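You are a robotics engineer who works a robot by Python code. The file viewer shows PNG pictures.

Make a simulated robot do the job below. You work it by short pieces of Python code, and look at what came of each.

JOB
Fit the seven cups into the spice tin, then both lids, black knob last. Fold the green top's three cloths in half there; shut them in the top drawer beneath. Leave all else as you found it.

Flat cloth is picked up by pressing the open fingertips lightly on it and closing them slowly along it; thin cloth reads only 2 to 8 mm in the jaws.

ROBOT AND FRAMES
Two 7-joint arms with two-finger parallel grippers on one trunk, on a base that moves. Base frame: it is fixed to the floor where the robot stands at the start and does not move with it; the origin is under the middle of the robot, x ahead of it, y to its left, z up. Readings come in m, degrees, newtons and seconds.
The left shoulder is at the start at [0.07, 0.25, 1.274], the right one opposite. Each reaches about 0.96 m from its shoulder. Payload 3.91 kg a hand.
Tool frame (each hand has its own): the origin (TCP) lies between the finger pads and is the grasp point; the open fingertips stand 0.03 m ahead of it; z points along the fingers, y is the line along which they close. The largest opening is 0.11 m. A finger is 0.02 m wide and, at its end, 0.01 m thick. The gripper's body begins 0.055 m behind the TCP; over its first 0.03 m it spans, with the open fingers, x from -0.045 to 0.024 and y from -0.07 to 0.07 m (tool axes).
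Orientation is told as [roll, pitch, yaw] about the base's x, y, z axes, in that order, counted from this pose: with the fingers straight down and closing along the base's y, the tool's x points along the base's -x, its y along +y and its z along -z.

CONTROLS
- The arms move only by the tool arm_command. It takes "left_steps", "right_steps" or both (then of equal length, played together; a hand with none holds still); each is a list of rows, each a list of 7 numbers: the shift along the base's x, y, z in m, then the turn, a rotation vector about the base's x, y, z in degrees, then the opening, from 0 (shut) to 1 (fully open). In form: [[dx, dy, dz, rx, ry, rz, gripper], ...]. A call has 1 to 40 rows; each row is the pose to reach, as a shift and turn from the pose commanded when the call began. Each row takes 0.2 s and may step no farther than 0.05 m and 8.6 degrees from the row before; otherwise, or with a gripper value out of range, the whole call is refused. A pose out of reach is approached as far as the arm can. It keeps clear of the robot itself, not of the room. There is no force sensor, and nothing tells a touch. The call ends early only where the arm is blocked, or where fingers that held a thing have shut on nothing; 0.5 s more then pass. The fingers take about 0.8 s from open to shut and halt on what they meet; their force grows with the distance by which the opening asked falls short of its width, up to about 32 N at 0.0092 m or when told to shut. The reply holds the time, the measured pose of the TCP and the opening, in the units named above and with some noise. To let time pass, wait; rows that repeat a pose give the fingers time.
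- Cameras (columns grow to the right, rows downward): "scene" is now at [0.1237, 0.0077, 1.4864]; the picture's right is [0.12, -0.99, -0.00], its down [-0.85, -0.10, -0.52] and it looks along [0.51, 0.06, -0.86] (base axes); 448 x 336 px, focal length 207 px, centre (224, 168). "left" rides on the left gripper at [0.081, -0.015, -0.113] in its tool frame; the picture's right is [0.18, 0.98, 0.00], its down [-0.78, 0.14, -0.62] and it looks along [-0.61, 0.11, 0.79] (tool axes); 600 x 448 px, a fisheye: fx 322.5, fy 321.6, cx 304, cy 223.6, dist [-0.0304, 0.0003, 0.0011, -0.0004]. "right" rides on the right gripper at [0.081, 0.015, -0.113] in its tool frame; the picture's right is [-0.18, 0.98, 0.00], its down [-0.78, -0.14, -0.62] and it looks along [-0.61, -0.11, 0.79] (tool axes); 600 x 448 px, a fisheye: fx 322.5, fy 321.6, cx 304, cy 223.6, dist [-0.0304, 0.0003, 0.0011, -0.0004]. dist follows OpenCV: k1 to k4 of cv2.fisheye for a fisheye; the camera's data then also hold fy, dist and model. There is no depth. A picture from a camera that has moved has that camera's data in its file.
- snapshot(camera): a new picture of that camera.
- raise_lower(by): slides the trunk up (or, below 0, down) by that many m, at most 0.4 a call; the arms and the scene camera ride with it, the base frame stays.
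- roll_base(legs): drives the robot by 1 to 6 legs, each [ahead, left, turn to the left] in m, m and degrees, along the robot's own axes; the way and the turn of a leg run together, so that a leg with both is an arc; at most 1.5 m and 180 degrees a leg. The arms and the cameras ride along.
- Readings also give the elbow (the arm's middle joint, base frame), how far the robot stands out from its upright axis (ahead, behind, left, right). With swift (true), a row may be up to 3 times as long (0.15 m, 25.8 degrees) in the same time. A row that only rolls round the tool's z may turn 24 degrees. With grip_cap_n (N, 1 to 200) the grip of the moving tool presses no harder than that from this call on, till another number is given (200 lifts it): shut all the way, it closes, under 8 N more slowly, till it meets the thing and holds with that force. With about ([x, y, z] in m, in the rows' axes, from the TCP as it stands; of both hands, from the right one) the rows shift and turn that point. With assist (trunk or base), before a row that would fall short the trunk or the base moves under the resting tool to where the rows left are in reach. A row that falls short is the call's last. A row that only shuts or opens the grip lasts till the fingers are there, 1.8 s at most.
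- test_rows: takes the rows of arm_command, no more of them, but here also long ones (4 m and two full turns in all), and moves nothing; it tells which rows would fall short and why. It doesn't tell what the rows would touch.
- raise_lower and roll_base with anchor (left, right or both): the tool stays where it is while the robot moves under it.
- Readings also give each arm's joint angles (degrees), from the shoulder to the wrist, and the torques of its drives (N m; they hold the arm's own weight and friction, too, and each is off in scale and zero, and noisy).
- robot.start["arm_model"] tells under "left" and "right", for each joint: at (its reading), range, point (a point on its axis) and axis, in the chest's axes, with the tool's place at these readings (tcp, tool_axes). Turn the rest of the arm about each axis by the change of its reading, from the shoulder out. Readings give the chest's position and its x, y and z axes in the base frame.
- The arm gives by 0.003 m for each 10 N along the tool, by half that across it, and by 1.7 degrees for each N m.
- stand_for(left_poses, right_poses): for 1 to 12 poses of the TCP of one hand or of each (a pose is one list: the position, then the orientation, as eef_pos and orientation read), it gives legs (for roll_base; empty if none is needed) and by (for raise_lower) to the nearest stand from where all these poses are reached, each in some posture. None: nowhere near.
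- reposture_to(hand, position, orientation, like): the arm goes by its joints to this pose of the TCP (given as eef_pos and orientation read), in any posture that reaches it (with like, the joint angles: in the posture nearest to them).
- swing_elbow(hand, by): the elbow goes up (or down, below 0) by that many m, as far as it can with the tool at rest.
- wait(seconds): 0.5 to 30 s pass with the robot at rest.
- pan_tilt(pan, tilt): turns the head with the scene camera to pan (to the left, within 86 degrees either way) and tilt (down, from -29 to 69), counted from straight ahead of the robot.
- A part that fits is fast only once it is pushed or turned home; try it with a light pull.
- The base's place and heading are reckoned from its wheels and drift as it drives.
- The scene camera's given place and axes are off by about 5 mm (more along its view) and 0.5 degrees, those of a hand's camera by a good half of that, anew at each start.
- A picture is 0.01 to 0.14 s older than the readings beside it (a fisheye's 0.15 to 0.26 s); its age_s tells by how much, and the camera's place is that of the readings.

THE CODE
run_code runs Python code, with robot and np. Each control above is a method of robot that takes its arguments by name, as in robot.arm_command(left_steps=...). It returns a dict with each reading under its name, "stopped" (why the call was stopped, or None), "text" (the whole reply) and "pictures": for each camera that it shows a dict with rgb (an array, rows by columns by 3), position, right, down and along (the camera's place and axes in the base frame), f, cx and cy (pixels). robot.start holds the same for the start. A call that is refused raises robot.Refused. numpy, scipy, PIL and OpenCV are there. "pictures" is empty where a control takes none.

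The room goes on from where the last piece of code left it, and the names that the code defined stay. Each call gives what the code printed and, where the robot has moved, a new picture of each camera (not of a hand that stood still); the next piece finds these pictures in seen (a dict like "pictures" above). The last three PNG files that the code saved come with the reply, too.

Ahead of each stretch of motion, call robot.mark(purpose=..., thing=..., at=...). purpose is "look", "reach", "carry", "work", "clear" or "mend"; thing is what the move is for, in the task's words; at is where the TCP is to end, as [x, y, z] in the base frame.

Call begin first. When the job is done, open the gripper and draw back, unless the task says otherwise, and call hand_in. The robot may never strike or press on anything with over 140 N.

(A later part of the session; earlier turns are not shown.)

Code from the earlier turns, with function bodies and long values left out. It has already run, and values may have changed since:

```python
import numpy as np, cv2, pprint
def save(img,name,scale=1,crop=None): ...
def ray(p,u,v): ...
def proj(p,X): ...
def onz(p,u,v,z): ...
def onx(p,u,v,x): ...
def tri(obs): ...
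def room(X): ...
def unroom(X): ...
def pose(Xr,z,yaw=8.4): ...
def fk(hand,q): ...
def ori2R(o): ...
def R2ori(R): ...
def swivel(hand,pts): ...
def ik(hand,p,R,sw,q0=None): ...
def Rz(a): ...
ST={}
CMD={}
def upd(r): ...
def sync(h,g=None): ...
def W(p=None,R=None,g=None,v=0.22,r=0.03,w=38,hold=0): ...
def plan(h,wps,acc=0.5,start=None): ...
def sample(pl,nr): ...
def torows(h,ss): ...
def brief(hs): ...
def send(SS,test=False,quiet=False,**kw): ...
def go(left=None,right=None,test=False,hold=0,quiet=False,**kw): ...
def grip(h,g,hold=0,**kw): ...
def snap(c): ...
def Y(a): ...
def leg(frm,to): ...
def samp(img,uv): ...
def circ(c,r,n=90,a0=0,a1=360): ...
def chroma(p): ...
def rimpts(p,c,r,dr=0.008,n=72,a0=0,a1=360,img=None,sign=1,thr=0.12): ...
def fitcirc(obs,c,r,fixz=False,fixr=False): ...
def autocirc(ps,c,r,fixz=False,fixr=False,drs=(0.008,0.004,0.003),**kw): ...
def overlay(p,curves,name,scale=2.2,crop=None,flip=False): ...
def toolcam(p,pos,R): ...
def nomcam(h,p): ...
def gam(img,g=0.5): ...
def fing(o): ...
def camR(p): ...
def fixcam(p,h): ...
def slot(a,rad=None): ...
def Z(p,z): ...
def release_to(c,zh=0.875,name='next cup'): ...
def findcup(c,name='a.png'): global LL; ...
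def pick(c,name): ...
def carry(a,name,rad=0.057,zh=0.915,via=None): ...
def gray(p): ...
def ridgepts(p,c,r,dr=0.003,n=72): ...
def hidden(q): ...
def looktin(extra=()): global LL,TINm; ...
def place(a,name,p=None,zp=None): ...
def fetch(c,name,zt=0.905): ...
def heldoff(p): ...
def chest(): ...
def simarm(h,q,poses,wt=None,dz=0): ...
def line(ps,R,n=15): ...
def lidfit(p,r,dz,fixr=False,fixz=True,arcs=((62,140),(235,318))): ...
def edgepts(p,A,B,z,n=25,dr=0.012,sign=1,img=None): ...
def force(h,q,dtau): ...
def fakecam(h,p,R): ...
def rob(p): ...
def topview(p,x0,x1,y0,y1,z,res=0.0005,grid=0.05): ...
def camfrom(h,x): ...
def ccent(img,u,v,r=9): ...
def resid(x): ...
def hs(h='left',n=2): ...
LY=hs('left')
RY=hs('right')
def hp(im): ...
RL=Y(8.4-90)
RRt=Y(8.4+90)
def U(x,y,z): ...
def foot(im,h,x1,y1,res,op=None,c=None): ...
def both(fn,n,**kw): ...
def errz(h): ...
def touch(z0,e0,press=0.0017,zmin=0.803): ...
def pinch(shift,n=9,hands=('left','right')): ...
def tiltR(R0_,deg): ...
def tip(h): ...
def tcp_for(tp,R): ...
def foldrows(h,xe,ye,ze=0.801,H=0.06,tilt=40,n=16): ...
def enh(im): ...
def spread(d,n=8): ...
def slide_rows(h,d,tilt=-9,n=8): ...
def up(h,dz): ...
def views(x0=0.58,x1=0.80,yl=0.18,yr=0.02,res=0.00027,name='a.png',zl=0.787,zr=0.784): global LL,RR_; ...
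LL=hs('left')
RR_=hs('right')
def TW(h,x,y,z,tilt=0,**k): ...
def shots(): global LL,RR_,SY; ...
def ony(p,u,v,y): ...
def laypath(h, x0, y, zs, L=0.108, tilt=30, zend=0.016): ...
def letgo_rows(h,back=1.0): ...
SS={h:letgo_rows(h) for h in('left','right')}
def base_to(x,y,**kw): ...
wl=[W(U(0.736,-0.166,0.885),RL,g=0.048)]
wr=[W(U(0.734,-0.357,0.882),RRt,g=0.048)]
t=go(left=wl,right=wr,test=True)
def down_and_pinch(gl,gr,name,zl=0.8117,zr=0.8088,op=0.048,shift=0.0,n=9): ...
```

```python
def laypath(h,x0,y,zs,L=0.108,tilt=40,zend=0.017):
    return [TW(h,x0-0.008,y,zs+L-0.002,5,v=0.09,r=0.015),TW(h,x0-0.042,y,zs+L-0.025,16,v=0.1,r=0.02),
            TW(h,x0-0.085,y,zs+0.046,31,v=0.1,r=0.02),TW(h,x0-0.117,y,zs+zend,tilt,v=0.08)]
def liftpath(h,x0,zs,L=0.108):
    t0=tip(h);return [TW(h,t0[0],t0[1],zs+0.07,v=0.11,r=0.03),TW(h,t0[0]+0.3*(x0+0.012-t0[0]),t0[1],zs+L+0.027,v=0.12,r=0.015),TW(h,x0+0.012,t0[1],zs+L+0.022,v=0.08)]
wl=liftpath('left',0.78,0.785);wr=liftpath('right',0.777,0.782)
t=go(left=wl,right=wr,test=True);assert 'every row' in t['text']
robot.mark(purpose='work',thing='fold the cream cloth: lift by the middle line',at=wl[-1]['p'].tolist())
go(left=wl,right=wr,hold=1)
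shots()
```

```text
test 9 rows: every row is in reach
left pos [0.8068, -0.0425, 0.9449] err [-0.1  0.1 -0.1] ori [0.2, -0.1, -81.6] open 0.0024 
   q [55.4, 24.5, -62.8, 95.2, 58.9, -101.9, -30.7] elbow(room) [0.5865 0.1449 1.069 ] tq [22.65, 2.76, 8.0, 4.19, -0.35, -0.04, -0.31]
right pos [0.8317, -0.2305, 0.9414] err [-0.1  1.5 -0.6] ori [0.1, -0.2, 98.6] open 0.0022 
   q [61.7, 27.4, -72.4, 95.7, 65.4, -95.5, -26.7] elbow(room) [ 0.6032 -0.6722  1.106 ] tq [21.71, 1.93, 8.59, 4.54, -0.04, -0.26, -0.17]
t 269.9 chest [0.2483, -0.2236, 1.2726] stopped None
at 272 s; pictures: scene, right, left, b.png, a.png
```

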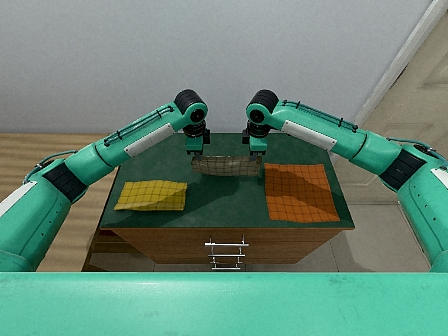

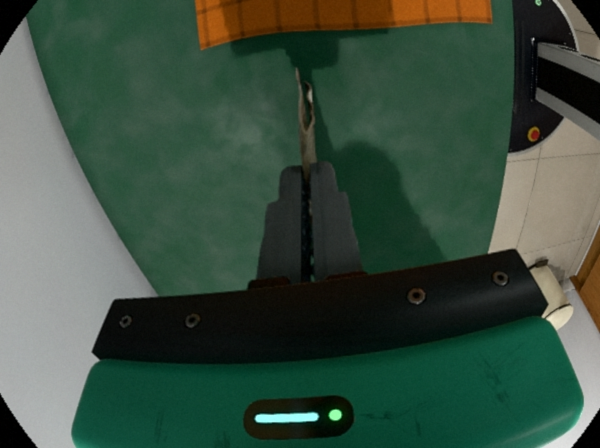

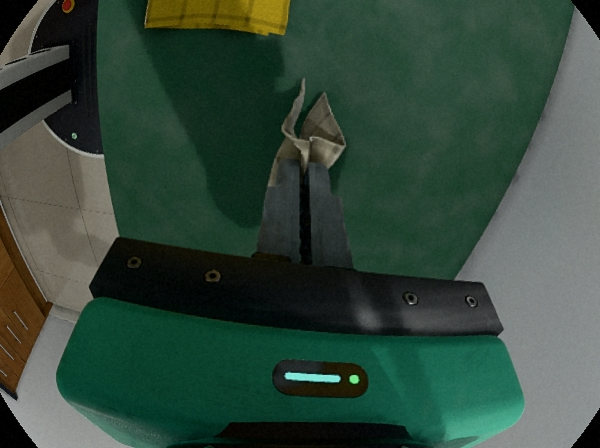

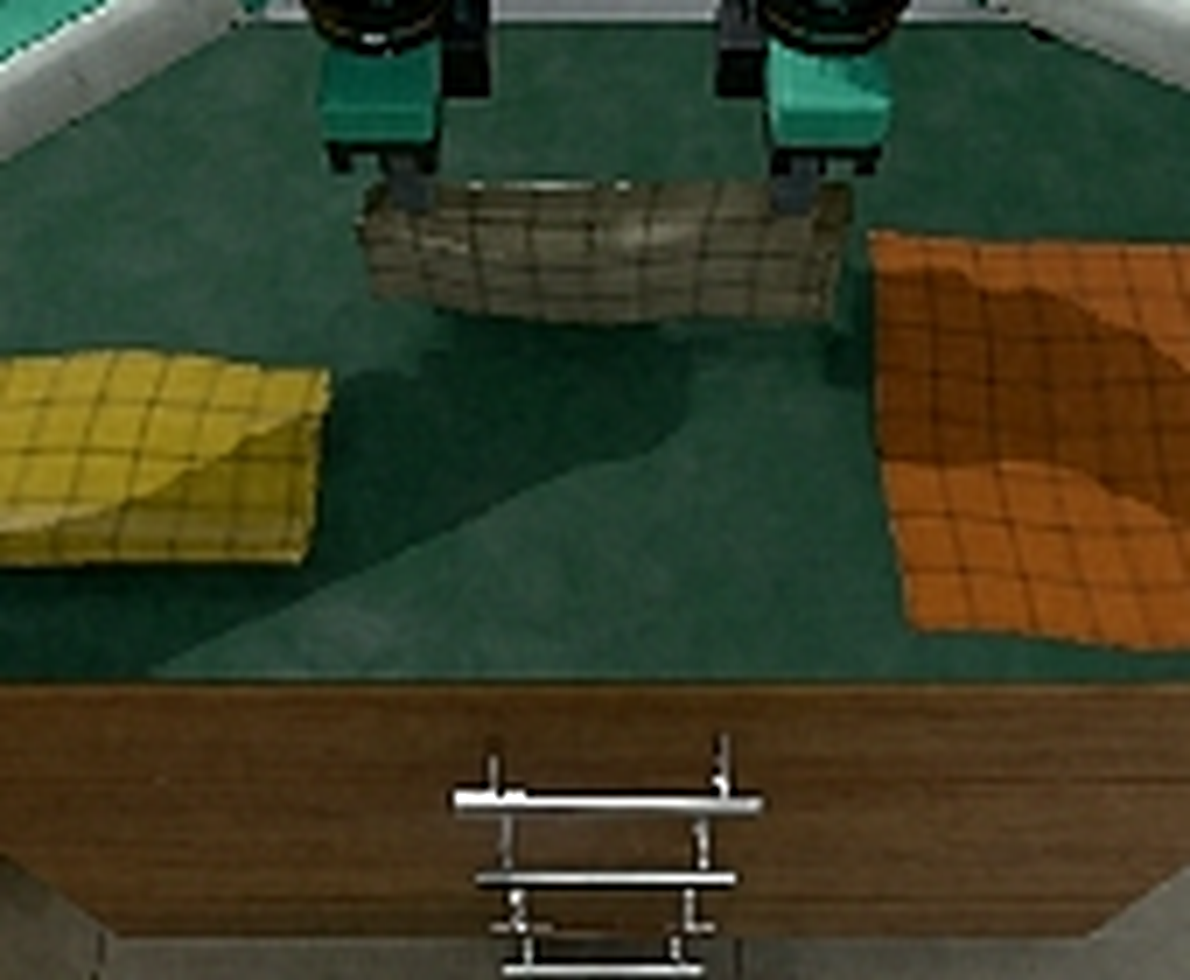

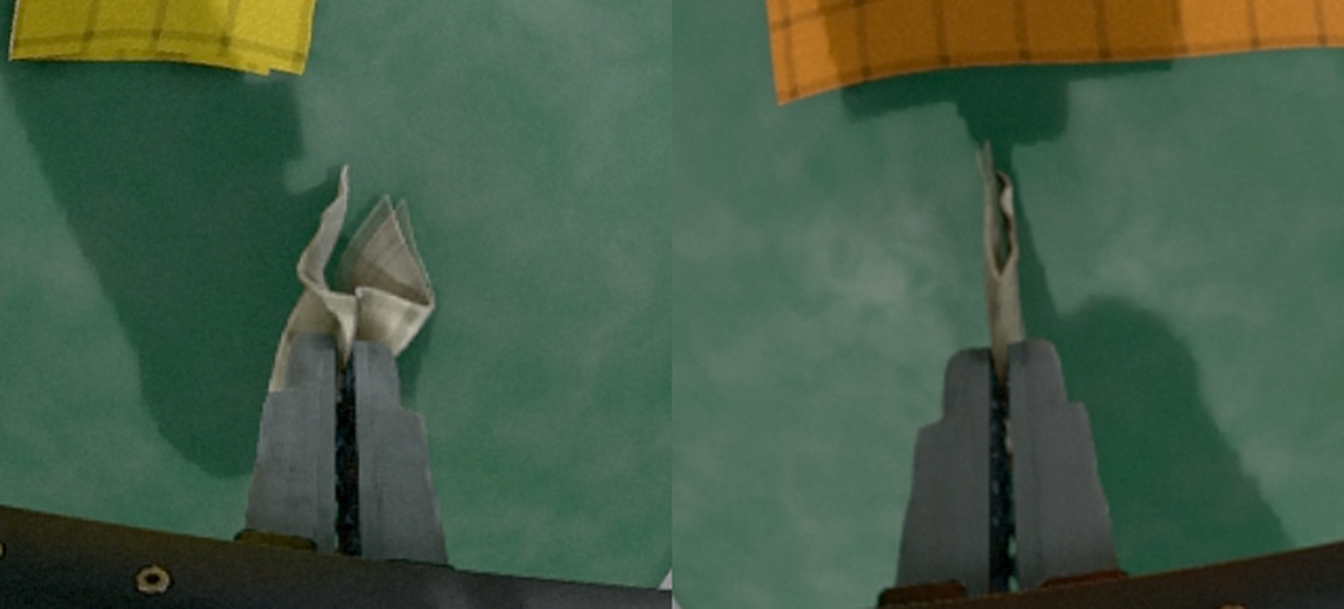

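```python
wl=laypath('left',0.78,tip('left')[1],0.785);wr=laypath('right',0.777,tip('right')[1],0.782)
t=go(left=wl,right=wr,test=True);assert 'every row' in t['text']
robot.mark(purpose='work',thing='lay the cream cloth down folded',at=wl[-1]['p'].tolist())
go(left=wl,right=wr,quiet=True);print(ST['left_opening'],ST['right_opening'])
def letgo(name):
    SS={h:letgo_rows(h) for h in('left','right')}
    t=send(SS,test=True);assert 'every row' in t['text']
    robot.mark(purpose='clear',thing=name,at=SS['left'][-1][0].tolist())
    r=send({h:v+v[-1:] for h,v in SS.items()})
letgo('cream cloth')
shots()
save(np.hstack([topview(LL,0.58,0.80,-0.30,-0.10,0.789,0.0003,0.02),topview(RR_,0.58,0.80,-0.42,-0.22,0.786,0.0003,0.02)]),'c.png')
```

```text
test 11 rows: every row is in reach
0.0024 0.0022
test 9 rows: every row is in reach
left pos [0.6087, -0.0711, 0.8954] err [-0.   0.7  0.4] ori [39.8, 0.0, -81.6] open 0.046 
   q [32.7, 35.0, -83.1, 134.5, -3.3, -98.7, -6.5] elbow(room) [0.4602 0.2072 0.9878] tq [11.37, 4.19, 4.33, 6.87, -0.82, 0.21, -0.31]
right pos [0.6337, -0.2595, 0.8916] err [ 0.   1.7 -0.4] ori [-40.1, -0.1, 98.4] open 0.0462 
   q [42.0, 34.7, -93.6, 134.2, -0.3, -99.6, 3.2] elbow(room) [ 0.5066 -0.7166  1.019 ] tq [11.68, 2.13, 4.81, 7.8, -0.68, -0.04, -0.16]
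t 277.1 chest [0.2461, -0.2235, 1.2723] stopped None
at 277 s; pictures: scene, right, left, b.png, a.png, c.png
```

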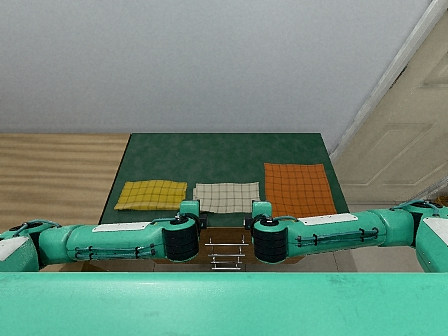

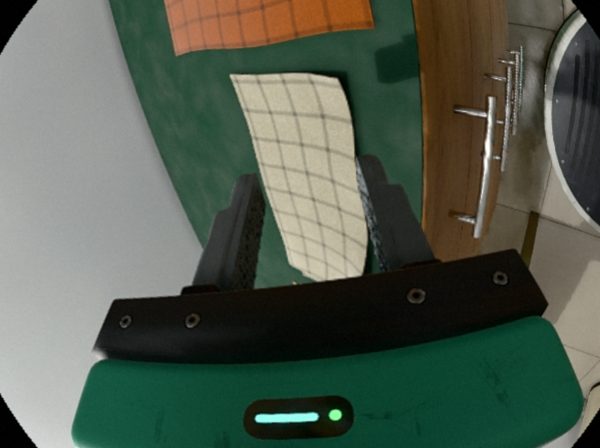

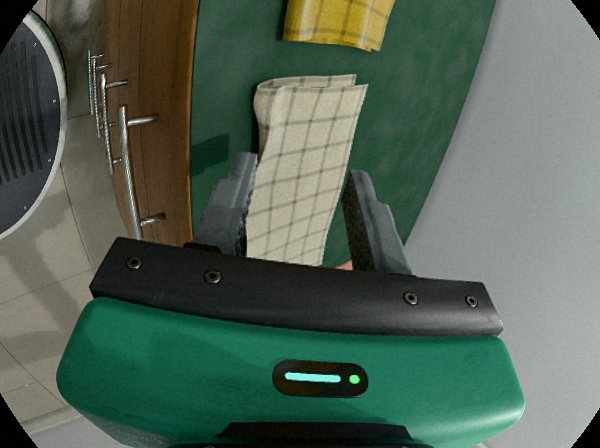

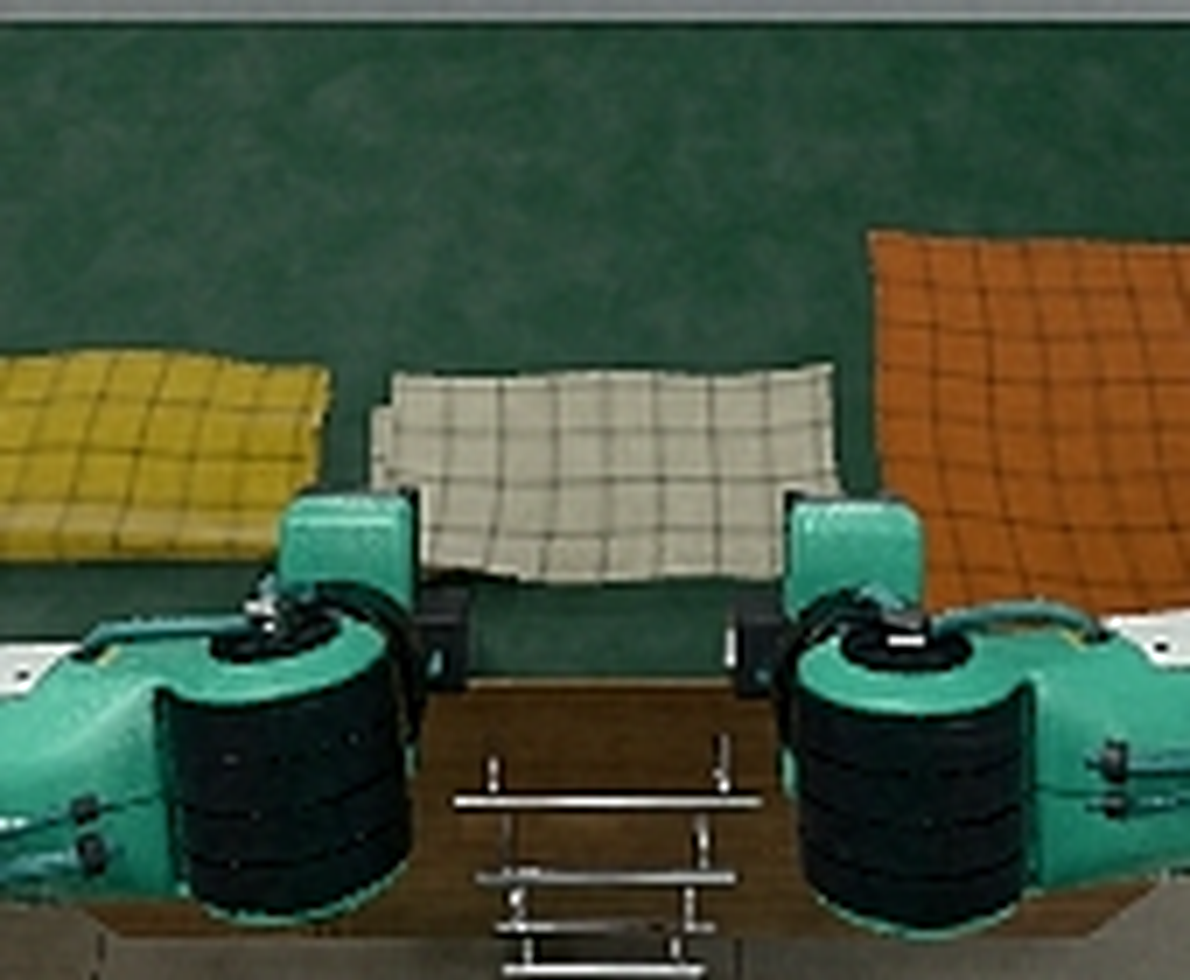

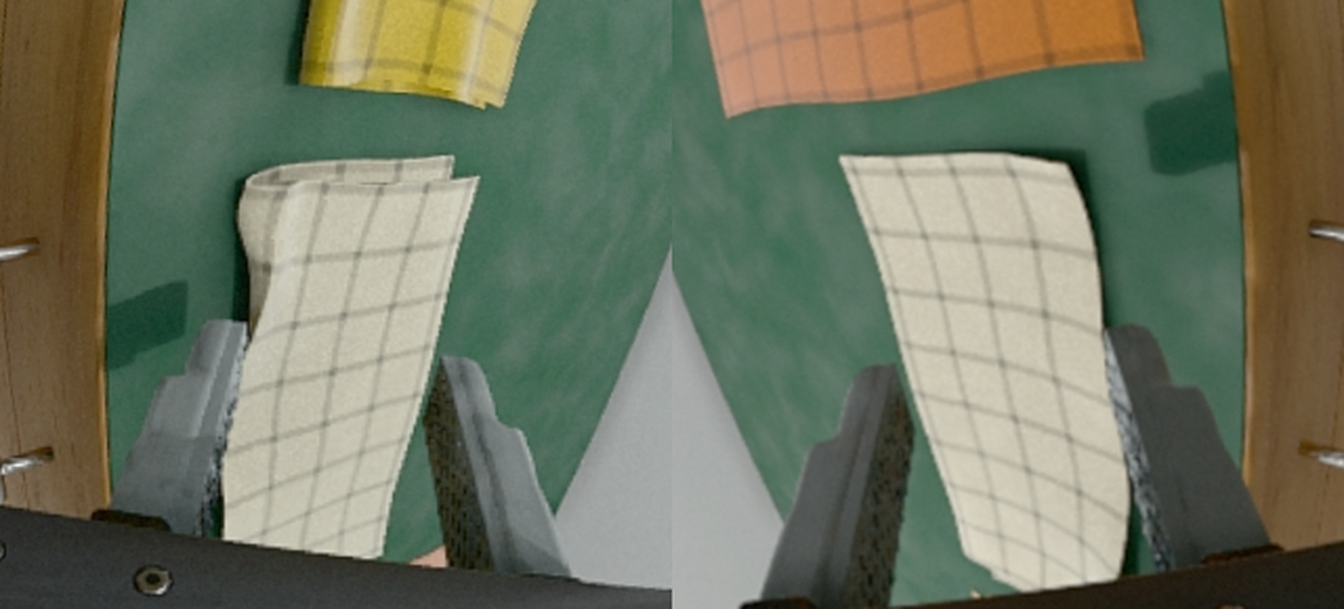

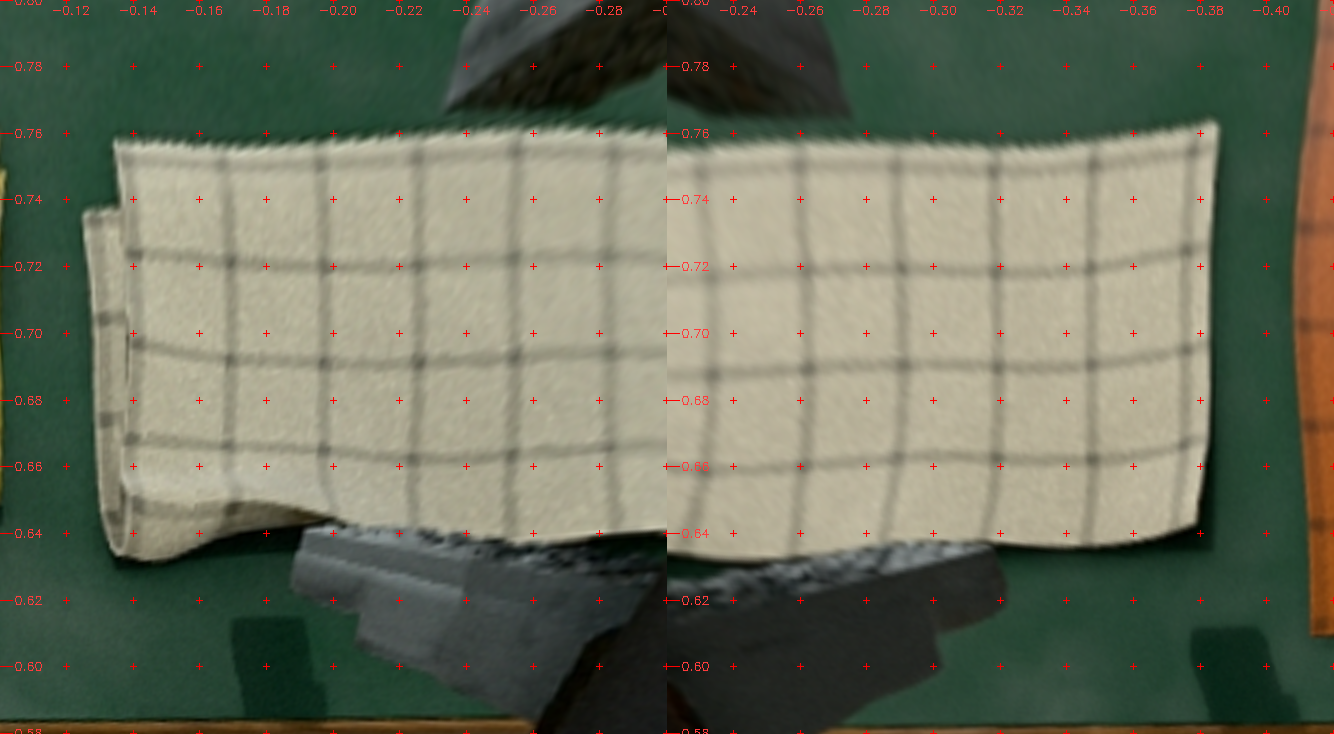

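```python
robot.mark(purpose='reach',thing='middle line of the orange cloth',at=U(0.737,-0.44,0.87).tolist())
base_to(0.205,-0.47)
wl=[W(U(0.737,-0.441,0.885),RL,g=0.048)];wr=[W(U(0.731,-0.631,0.882),RRt,g=0.048)]
t=go(left=wl,right=wr,test=True);assert 'every row' in t['text']
go(left=wl,right=wr,hold=2)
views(0.58,0.90,-0.38,-0.54,0.00032,zl=0.785,zr=0.782)
```

```text
base [ 0.2069 -0.4721] 8.7 None
test 7 rows: every row is in reach
left pos [0.7937, -0.3298, 0.885] err [ 0.2 -1.2  0. ] ori [0.0, 0.2, -81.4] open 0.049 
   q [46.2, 17.1, -63.2, 96.3, 48.5, -102.5, -25.8] elbow(room) [ 0.5603 -0.1211  1.0108] tq [20.01, 0.76, 7.04, 5.87, -0.25, 0.19, -0.28]
right pos [0.8153, -0.5195, 0.8823] err [-0.  -2.1  0.3] ori [-0.2, -0.1, 98.5] open 0.0462 
   q [54.4, 38.5, -74.6, 105.3, 61.3, -89.3, -26.8] elbow(room) [ 0.5445 -0.9546  1.087 ] tq [19.55, 3.12, 8.54, 5.58, 0.12, -0.12, -0.14]
t 281.7 chest [0.2774, -0.437, 1.2721] stopped None
at 282 s; pictures: scene, right, left, a.png
```

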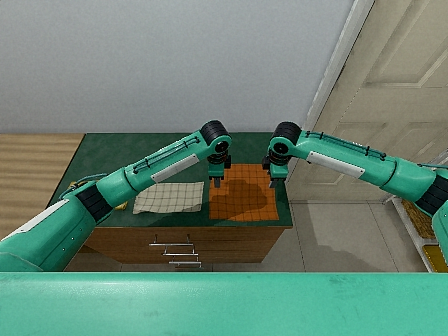

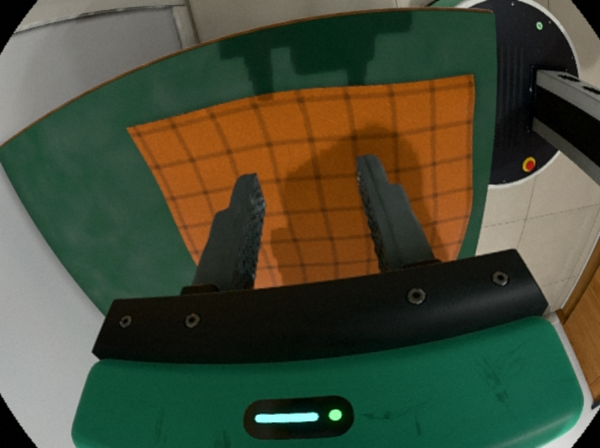

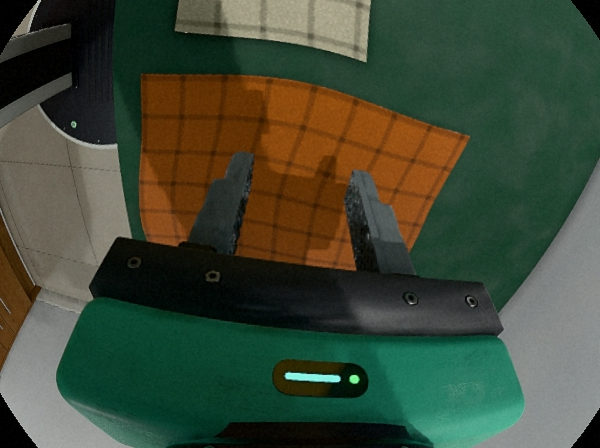

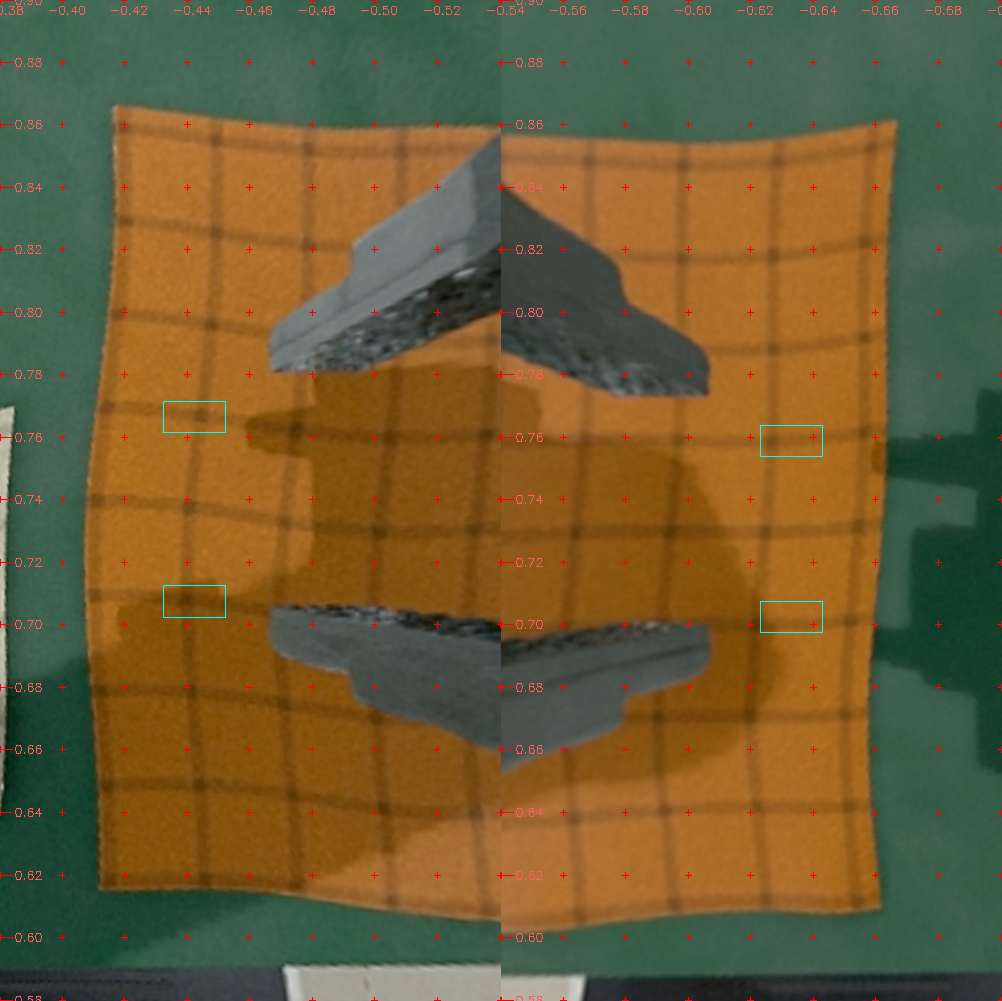

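```python
down_and_pinch((0.742,-0.434),(0.735,-0.631),'middle line of the orange cloth',zl=0.8112,zr=0.8078)
LLp=hs('left');RRp=hs('right')
save(np.hstack([gam(LLp['rgb'][60:290,100:500],0.7),gam(RRp['rgb'][60:290,100:500],0.7)]),'c.png',1.7)
assert min(ST['left_opening'],ST['right_opening'])>0.0012
wl=liftpath('left',0.785,0.785);wr=liftpath('right',0.781,0.782)
t=go(left=wl,right=wr,test=True);assert 'every row' in t['text']
robot.mark(purpose='work',thing='fold the orange cloth: lift by the middle line',at=wl[-1]['p'].tolist())
go(left=wl,right=wr,hold=1)
shots()
```

```text
press mm {'left': np.float64(3.1), 'right': np.float64(3.1)} 0.8143 0.8109
left pos [0.7975, -0.3225, 0.8144] err [ 0.1 -1.5  3.2] ori [0.1, 0.0, -81.7] open 0.0025 
   q [42.6, 17.2, -65.7, 89.4, 44.9, -94.1, -29.8] elbow(room) [ 0.5432 -0.1205  0.9931] tq [16.76, 1.53, 4.94, 4.33, -0.4, 0.18, -0.32]
right pos [0.8197, -0.5178, 0.8109] err [ 0.4 -0.9  3.1] ori [-0.1, -0.2, 98.6] open 0.0022 
   q [50.6, 36.2, -78.0, 97.7, 57.1, -82.0, -29.7] elbow(room) [ 0.5382 -0.9416  1.0642] tq [15.71, 4.8, 5.33, 4.89, 0.24, -0.28, -0.19]
t 287.5 chest [0.2761, -0.4371, 1.2724] stopped None
test 9 rows: every row is in reach
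left pos [0.8518, -0.3148, 0.946] err [-0.1 -1.9  1. ] ori [0.0, 0.0, -81.7] open 0.0025 
   q [58.3, 17.3, -66.2, 89.5, 59.0, -101.2, -27.6] elbow(room) [ 0.6078 -0.1191  1.076 ] tq [23.18, 2.35, 7.5, 3.24, -0.54, -0.25, -0.33]
right pos [0.8766, -0.51, 0.9422] err [-0.1 -1.6  0.2] ori [0.1, -0.2, 98.6] open 0.0022 
   q [61.5, 35.2, -71.4, 97.6, 67.3, -93.9, -32.2] elbow(room) [ 0.5763 -0.936   1.116 ] tq [21.97, 4.14, 8.5, 3.96, -0.19, -0.55, -0.2]
t 290.0 chest [0.2774, -0.4371, 1.2719] stopped None
at 292 s; pictures: scene, right, left, c.png, b.png, a.png
```

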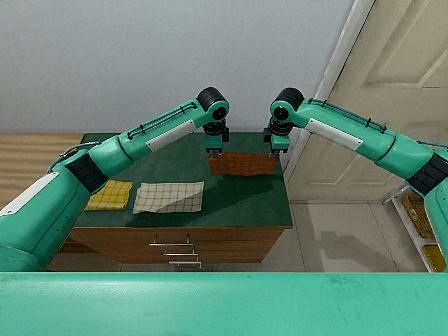

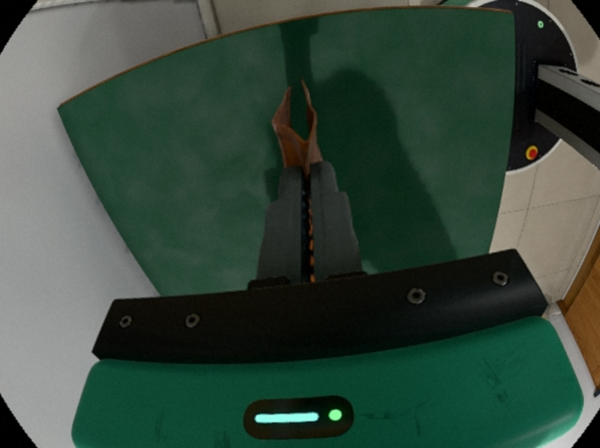

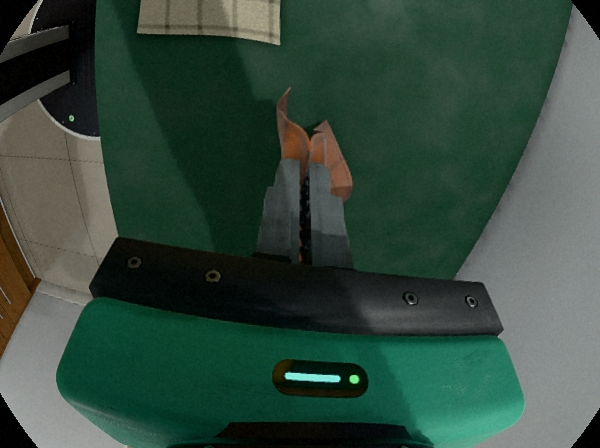

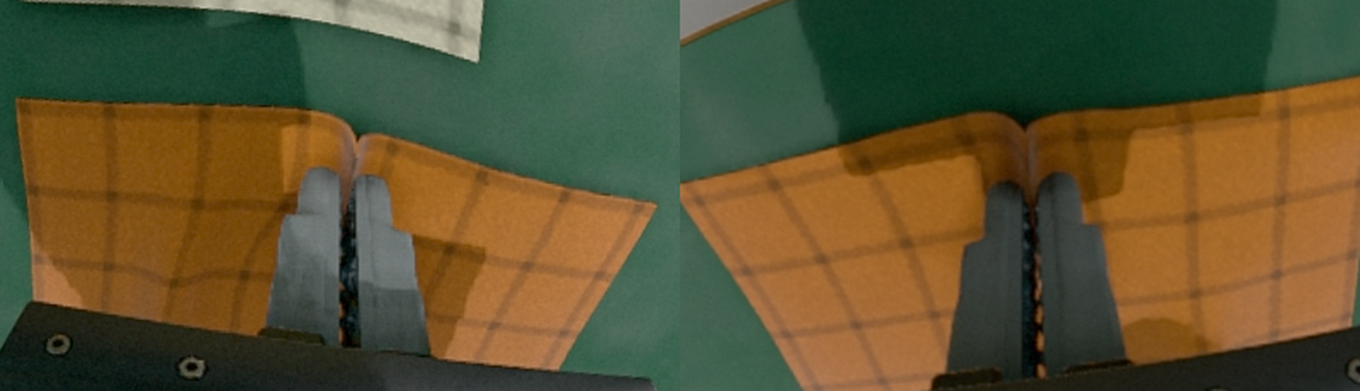

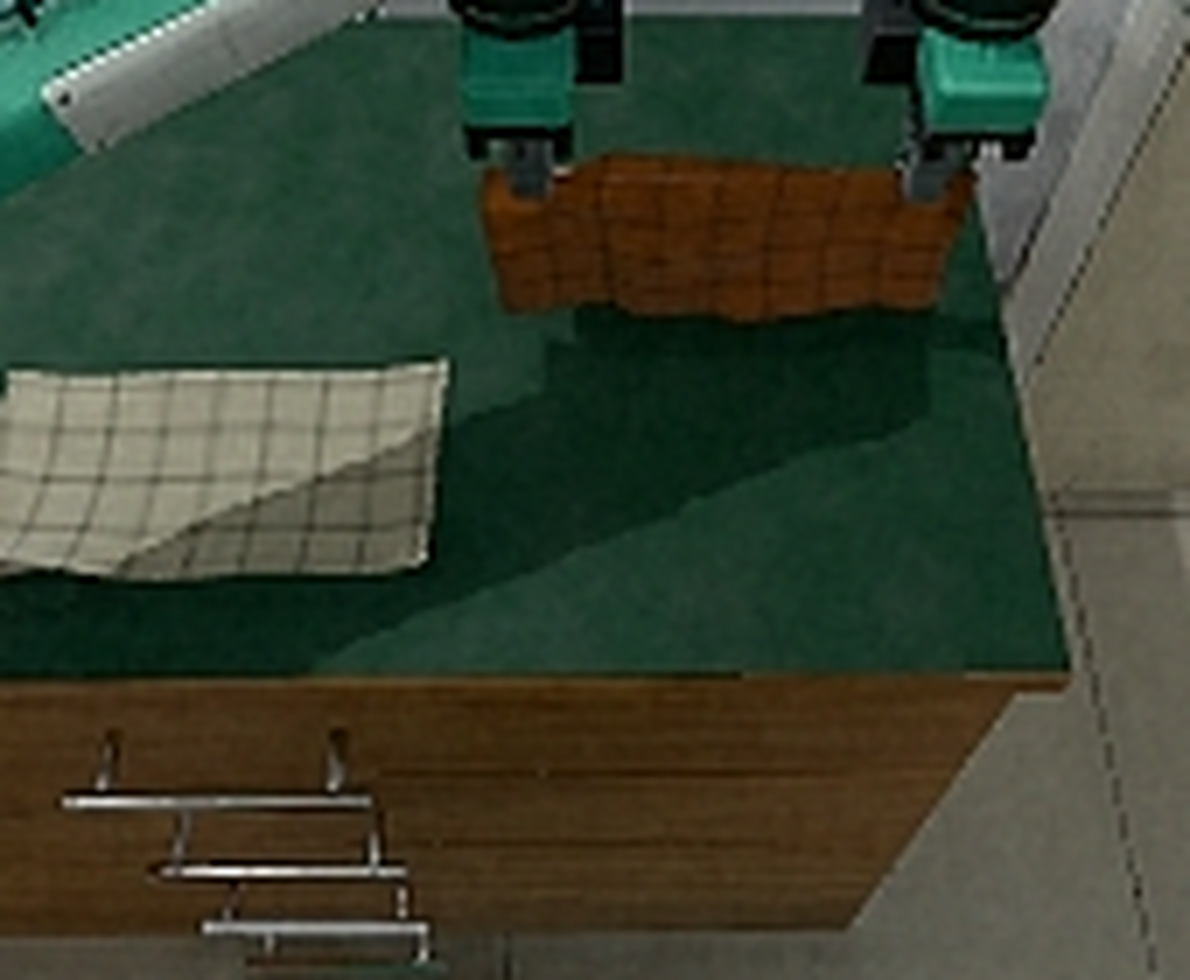

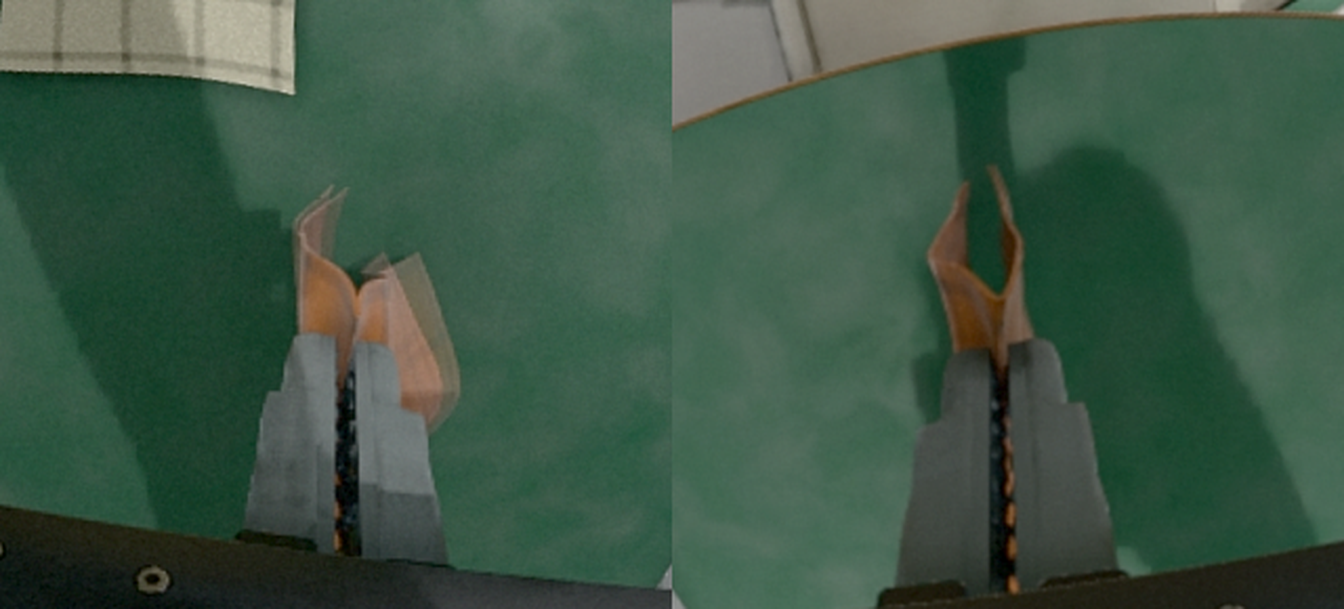

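```python
wl=laypath('left',0.785,tip('left')[1]+0.003,0.785);wr=laypath('right',0.781,tip('right')[1]-0.003,0.782)
t=go(left=wl,right=wr,test=True);assert 'every row' in t['text']
robot.mark(purpose='work',thing='lay the orange cloth down folded',at=wl[-1]['p'].tolist())
go(left=wl,right=wr,quiet=True);print(ST['left_opening'],ST['right_opening'])
letgo('orange cloth')
shots()
save(np.hstack([topview(LL,0.58,0.80,-0.58,-0.38,0.789,0.0003,0.02),topview(RR_,0.58,0.80,-0.70,-0.50,0.786,0.0003,0.02)]),'c.png')
```

```text
test 11 rows: every row is in reach
0.0025 0.0022
test 9 rows: every row is in reach
left pos [0.6529, -0.3401, 0.8953] err [-0.4 -0.9  0.3] ori [39.9, 0.0, -81.6] open 0.0463 
   q [39.4, 25.6, -89.1, 129.0, -0.3, -103.3, -1.1] elbow(room) [ 0.5088 -0.0659  0.9872] tq [13.09, 1.34, 5.25, 6.95, -0.91, 0.21, -0.2]
right pos [0.6788, -0.5425, 0.8927] err [-0.2 -1.9  0.7] ori [-40.0, -0.1, 98.6] open 0.046 
   q [37.1, 48.0, -87.6, 138.1, -1.2, -89.9, -1.6] elbow(room) [ 0.4479 -1.0052  1.048 ] tq [10.81, 6.03, 4.35, 7.96, -0.69, 0.08, -0.19]
t 297.4 chest [0.2756, -0.4373, 1.2726] stopped None
at 297 s; pictures: scene, right, left, b.png, a.png, c.png
```

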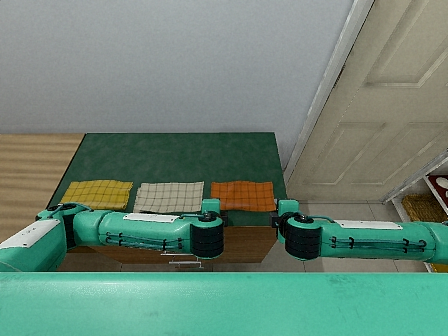

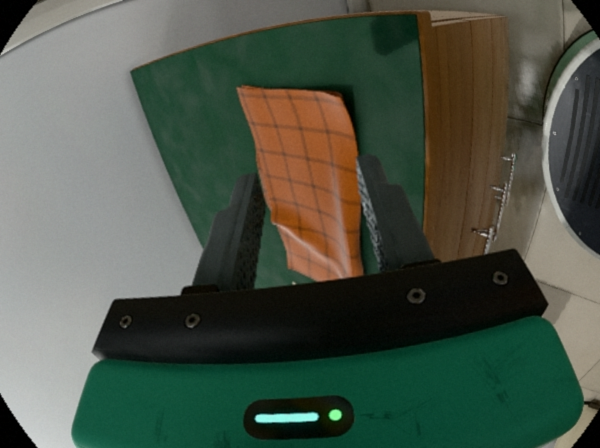

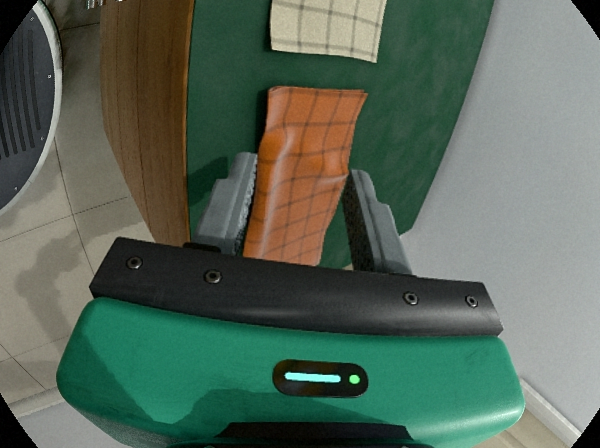

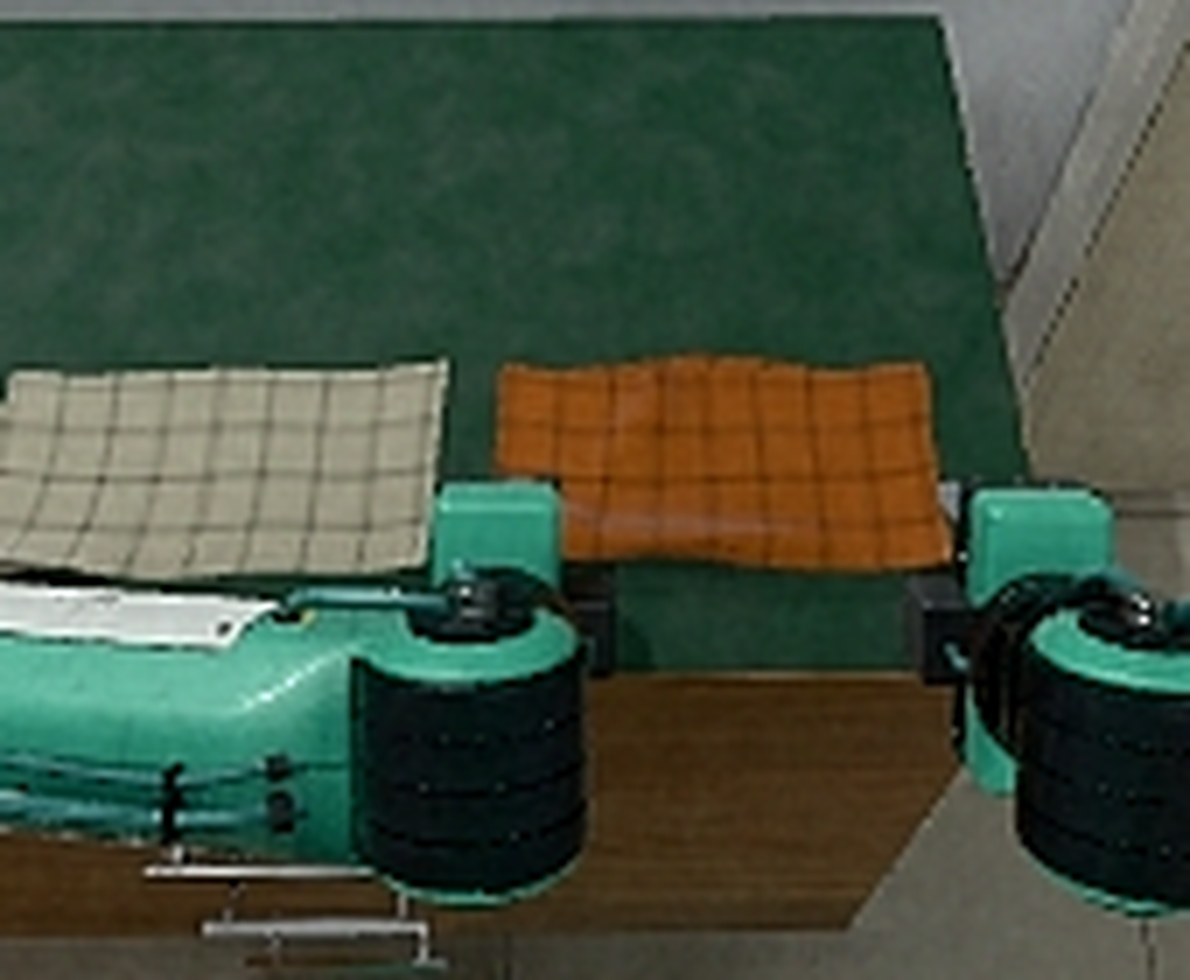

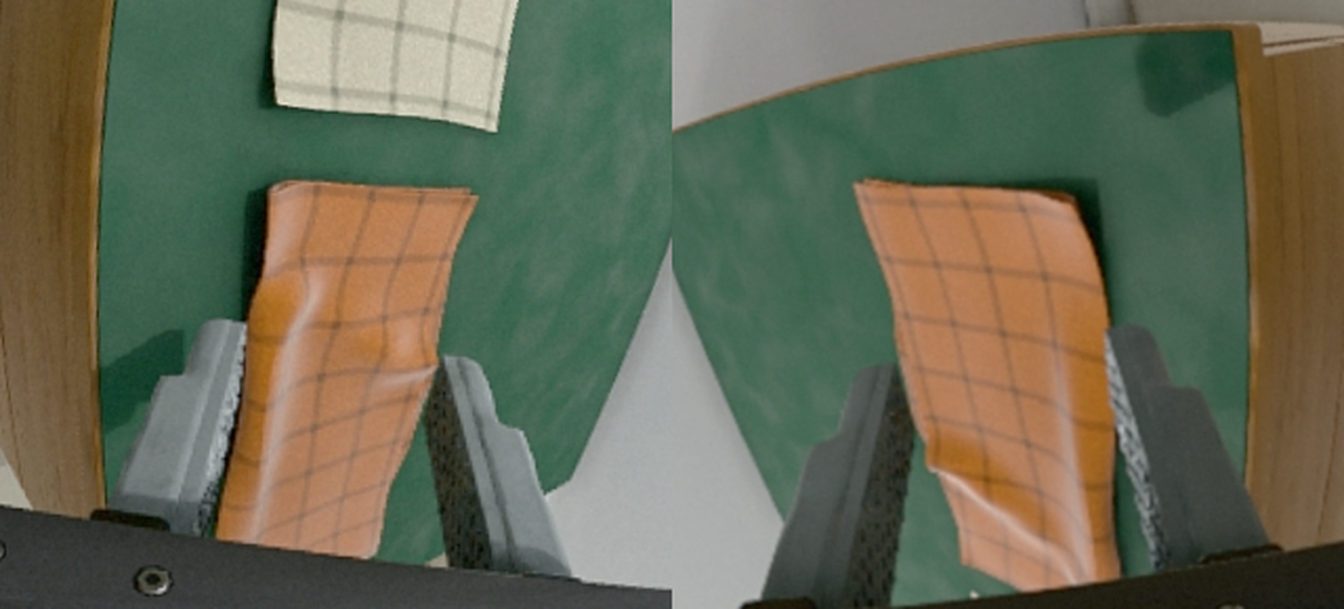

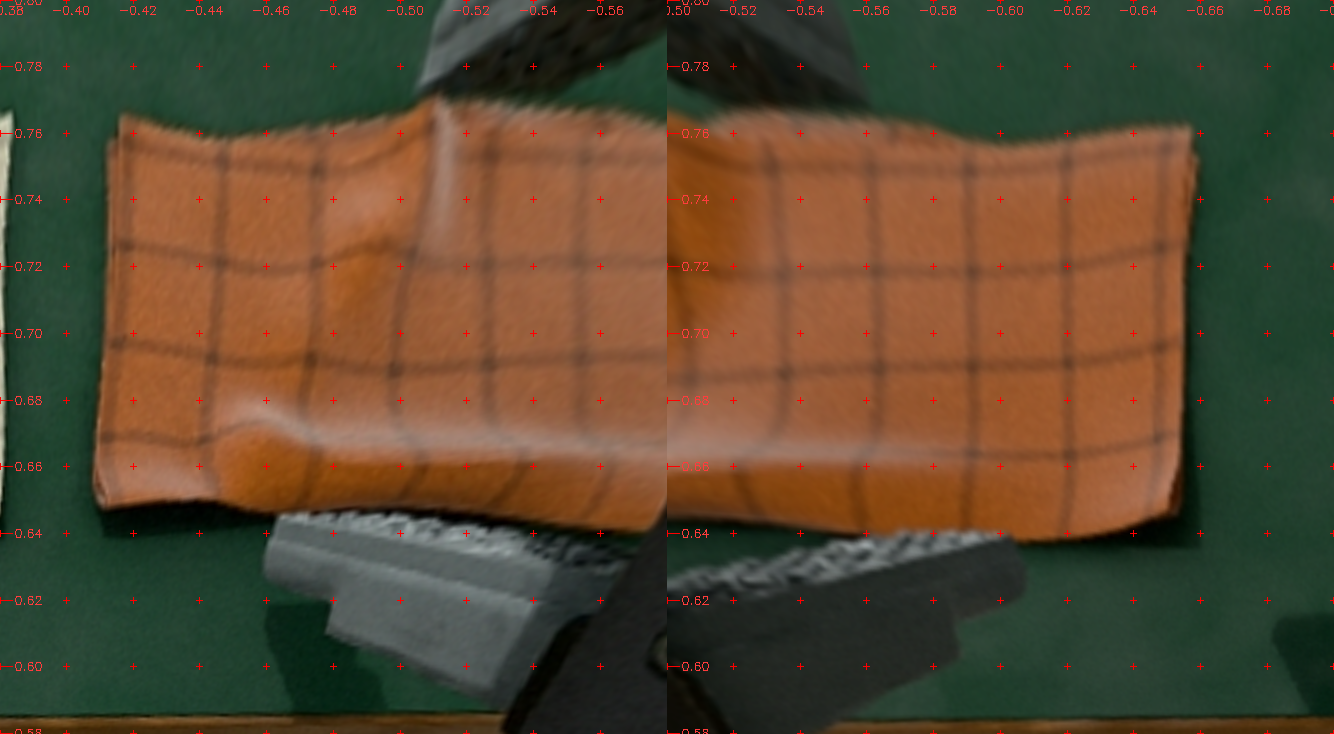

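```python
bc=room([0.2117,-0.0315])
for z in(0.2,0.25,0.3,0.35):
    rim=[room(onz(RY,u,v,z))[:2] for u,v in((470,137),(500,141),(535,130),(555,103),(565,30))]
    print(z,np.round([np.linalg.norm(q-bc) for q in rim],3),'mast',room(onz(RY,521,20,z))[:2]-bc,room(onz(RY,522,81,z))[:2]-bc)
save(np.hstack([RY['rgb'][0:200,420:600],LY['rgb'][10:210,0:180]]),'a.png',3.5)
SY=snap('scene')
print('scene handle2',room(onx(SY,140+148/7,130+872/7,0.58)))
LLh=hs('left');RRh=hs('right')
save(np.hstack([LLh['rgb'][0:150,30:210],RRh['rgb'][130:280,400:580]]),'b.png',3.7)
```

```text
0.2 [0.305 0.327 0.358 0.351 0.337] mast [-0.1288 -0.0829] [-0.1338  0.115 ]
0.25 [0.288 0.297 0.314 0.301 0.289] mast [-0.0909 -0.0844] [-0.0956  0.1019]
0.3 [0.274 0.271 0.272 0.252 0.243] mast [-0.053  -0.0858] [-0.0575  0.0887]
0.35 [0.265 0.248 0.233 0.204 0.197] mast [-0.0151 -0.0873] [-0.0193  0.0755]
scene handle2 [ 0.5613 -0.1692  0.4334]
at 297 s; pictures: a.png, b.png
```

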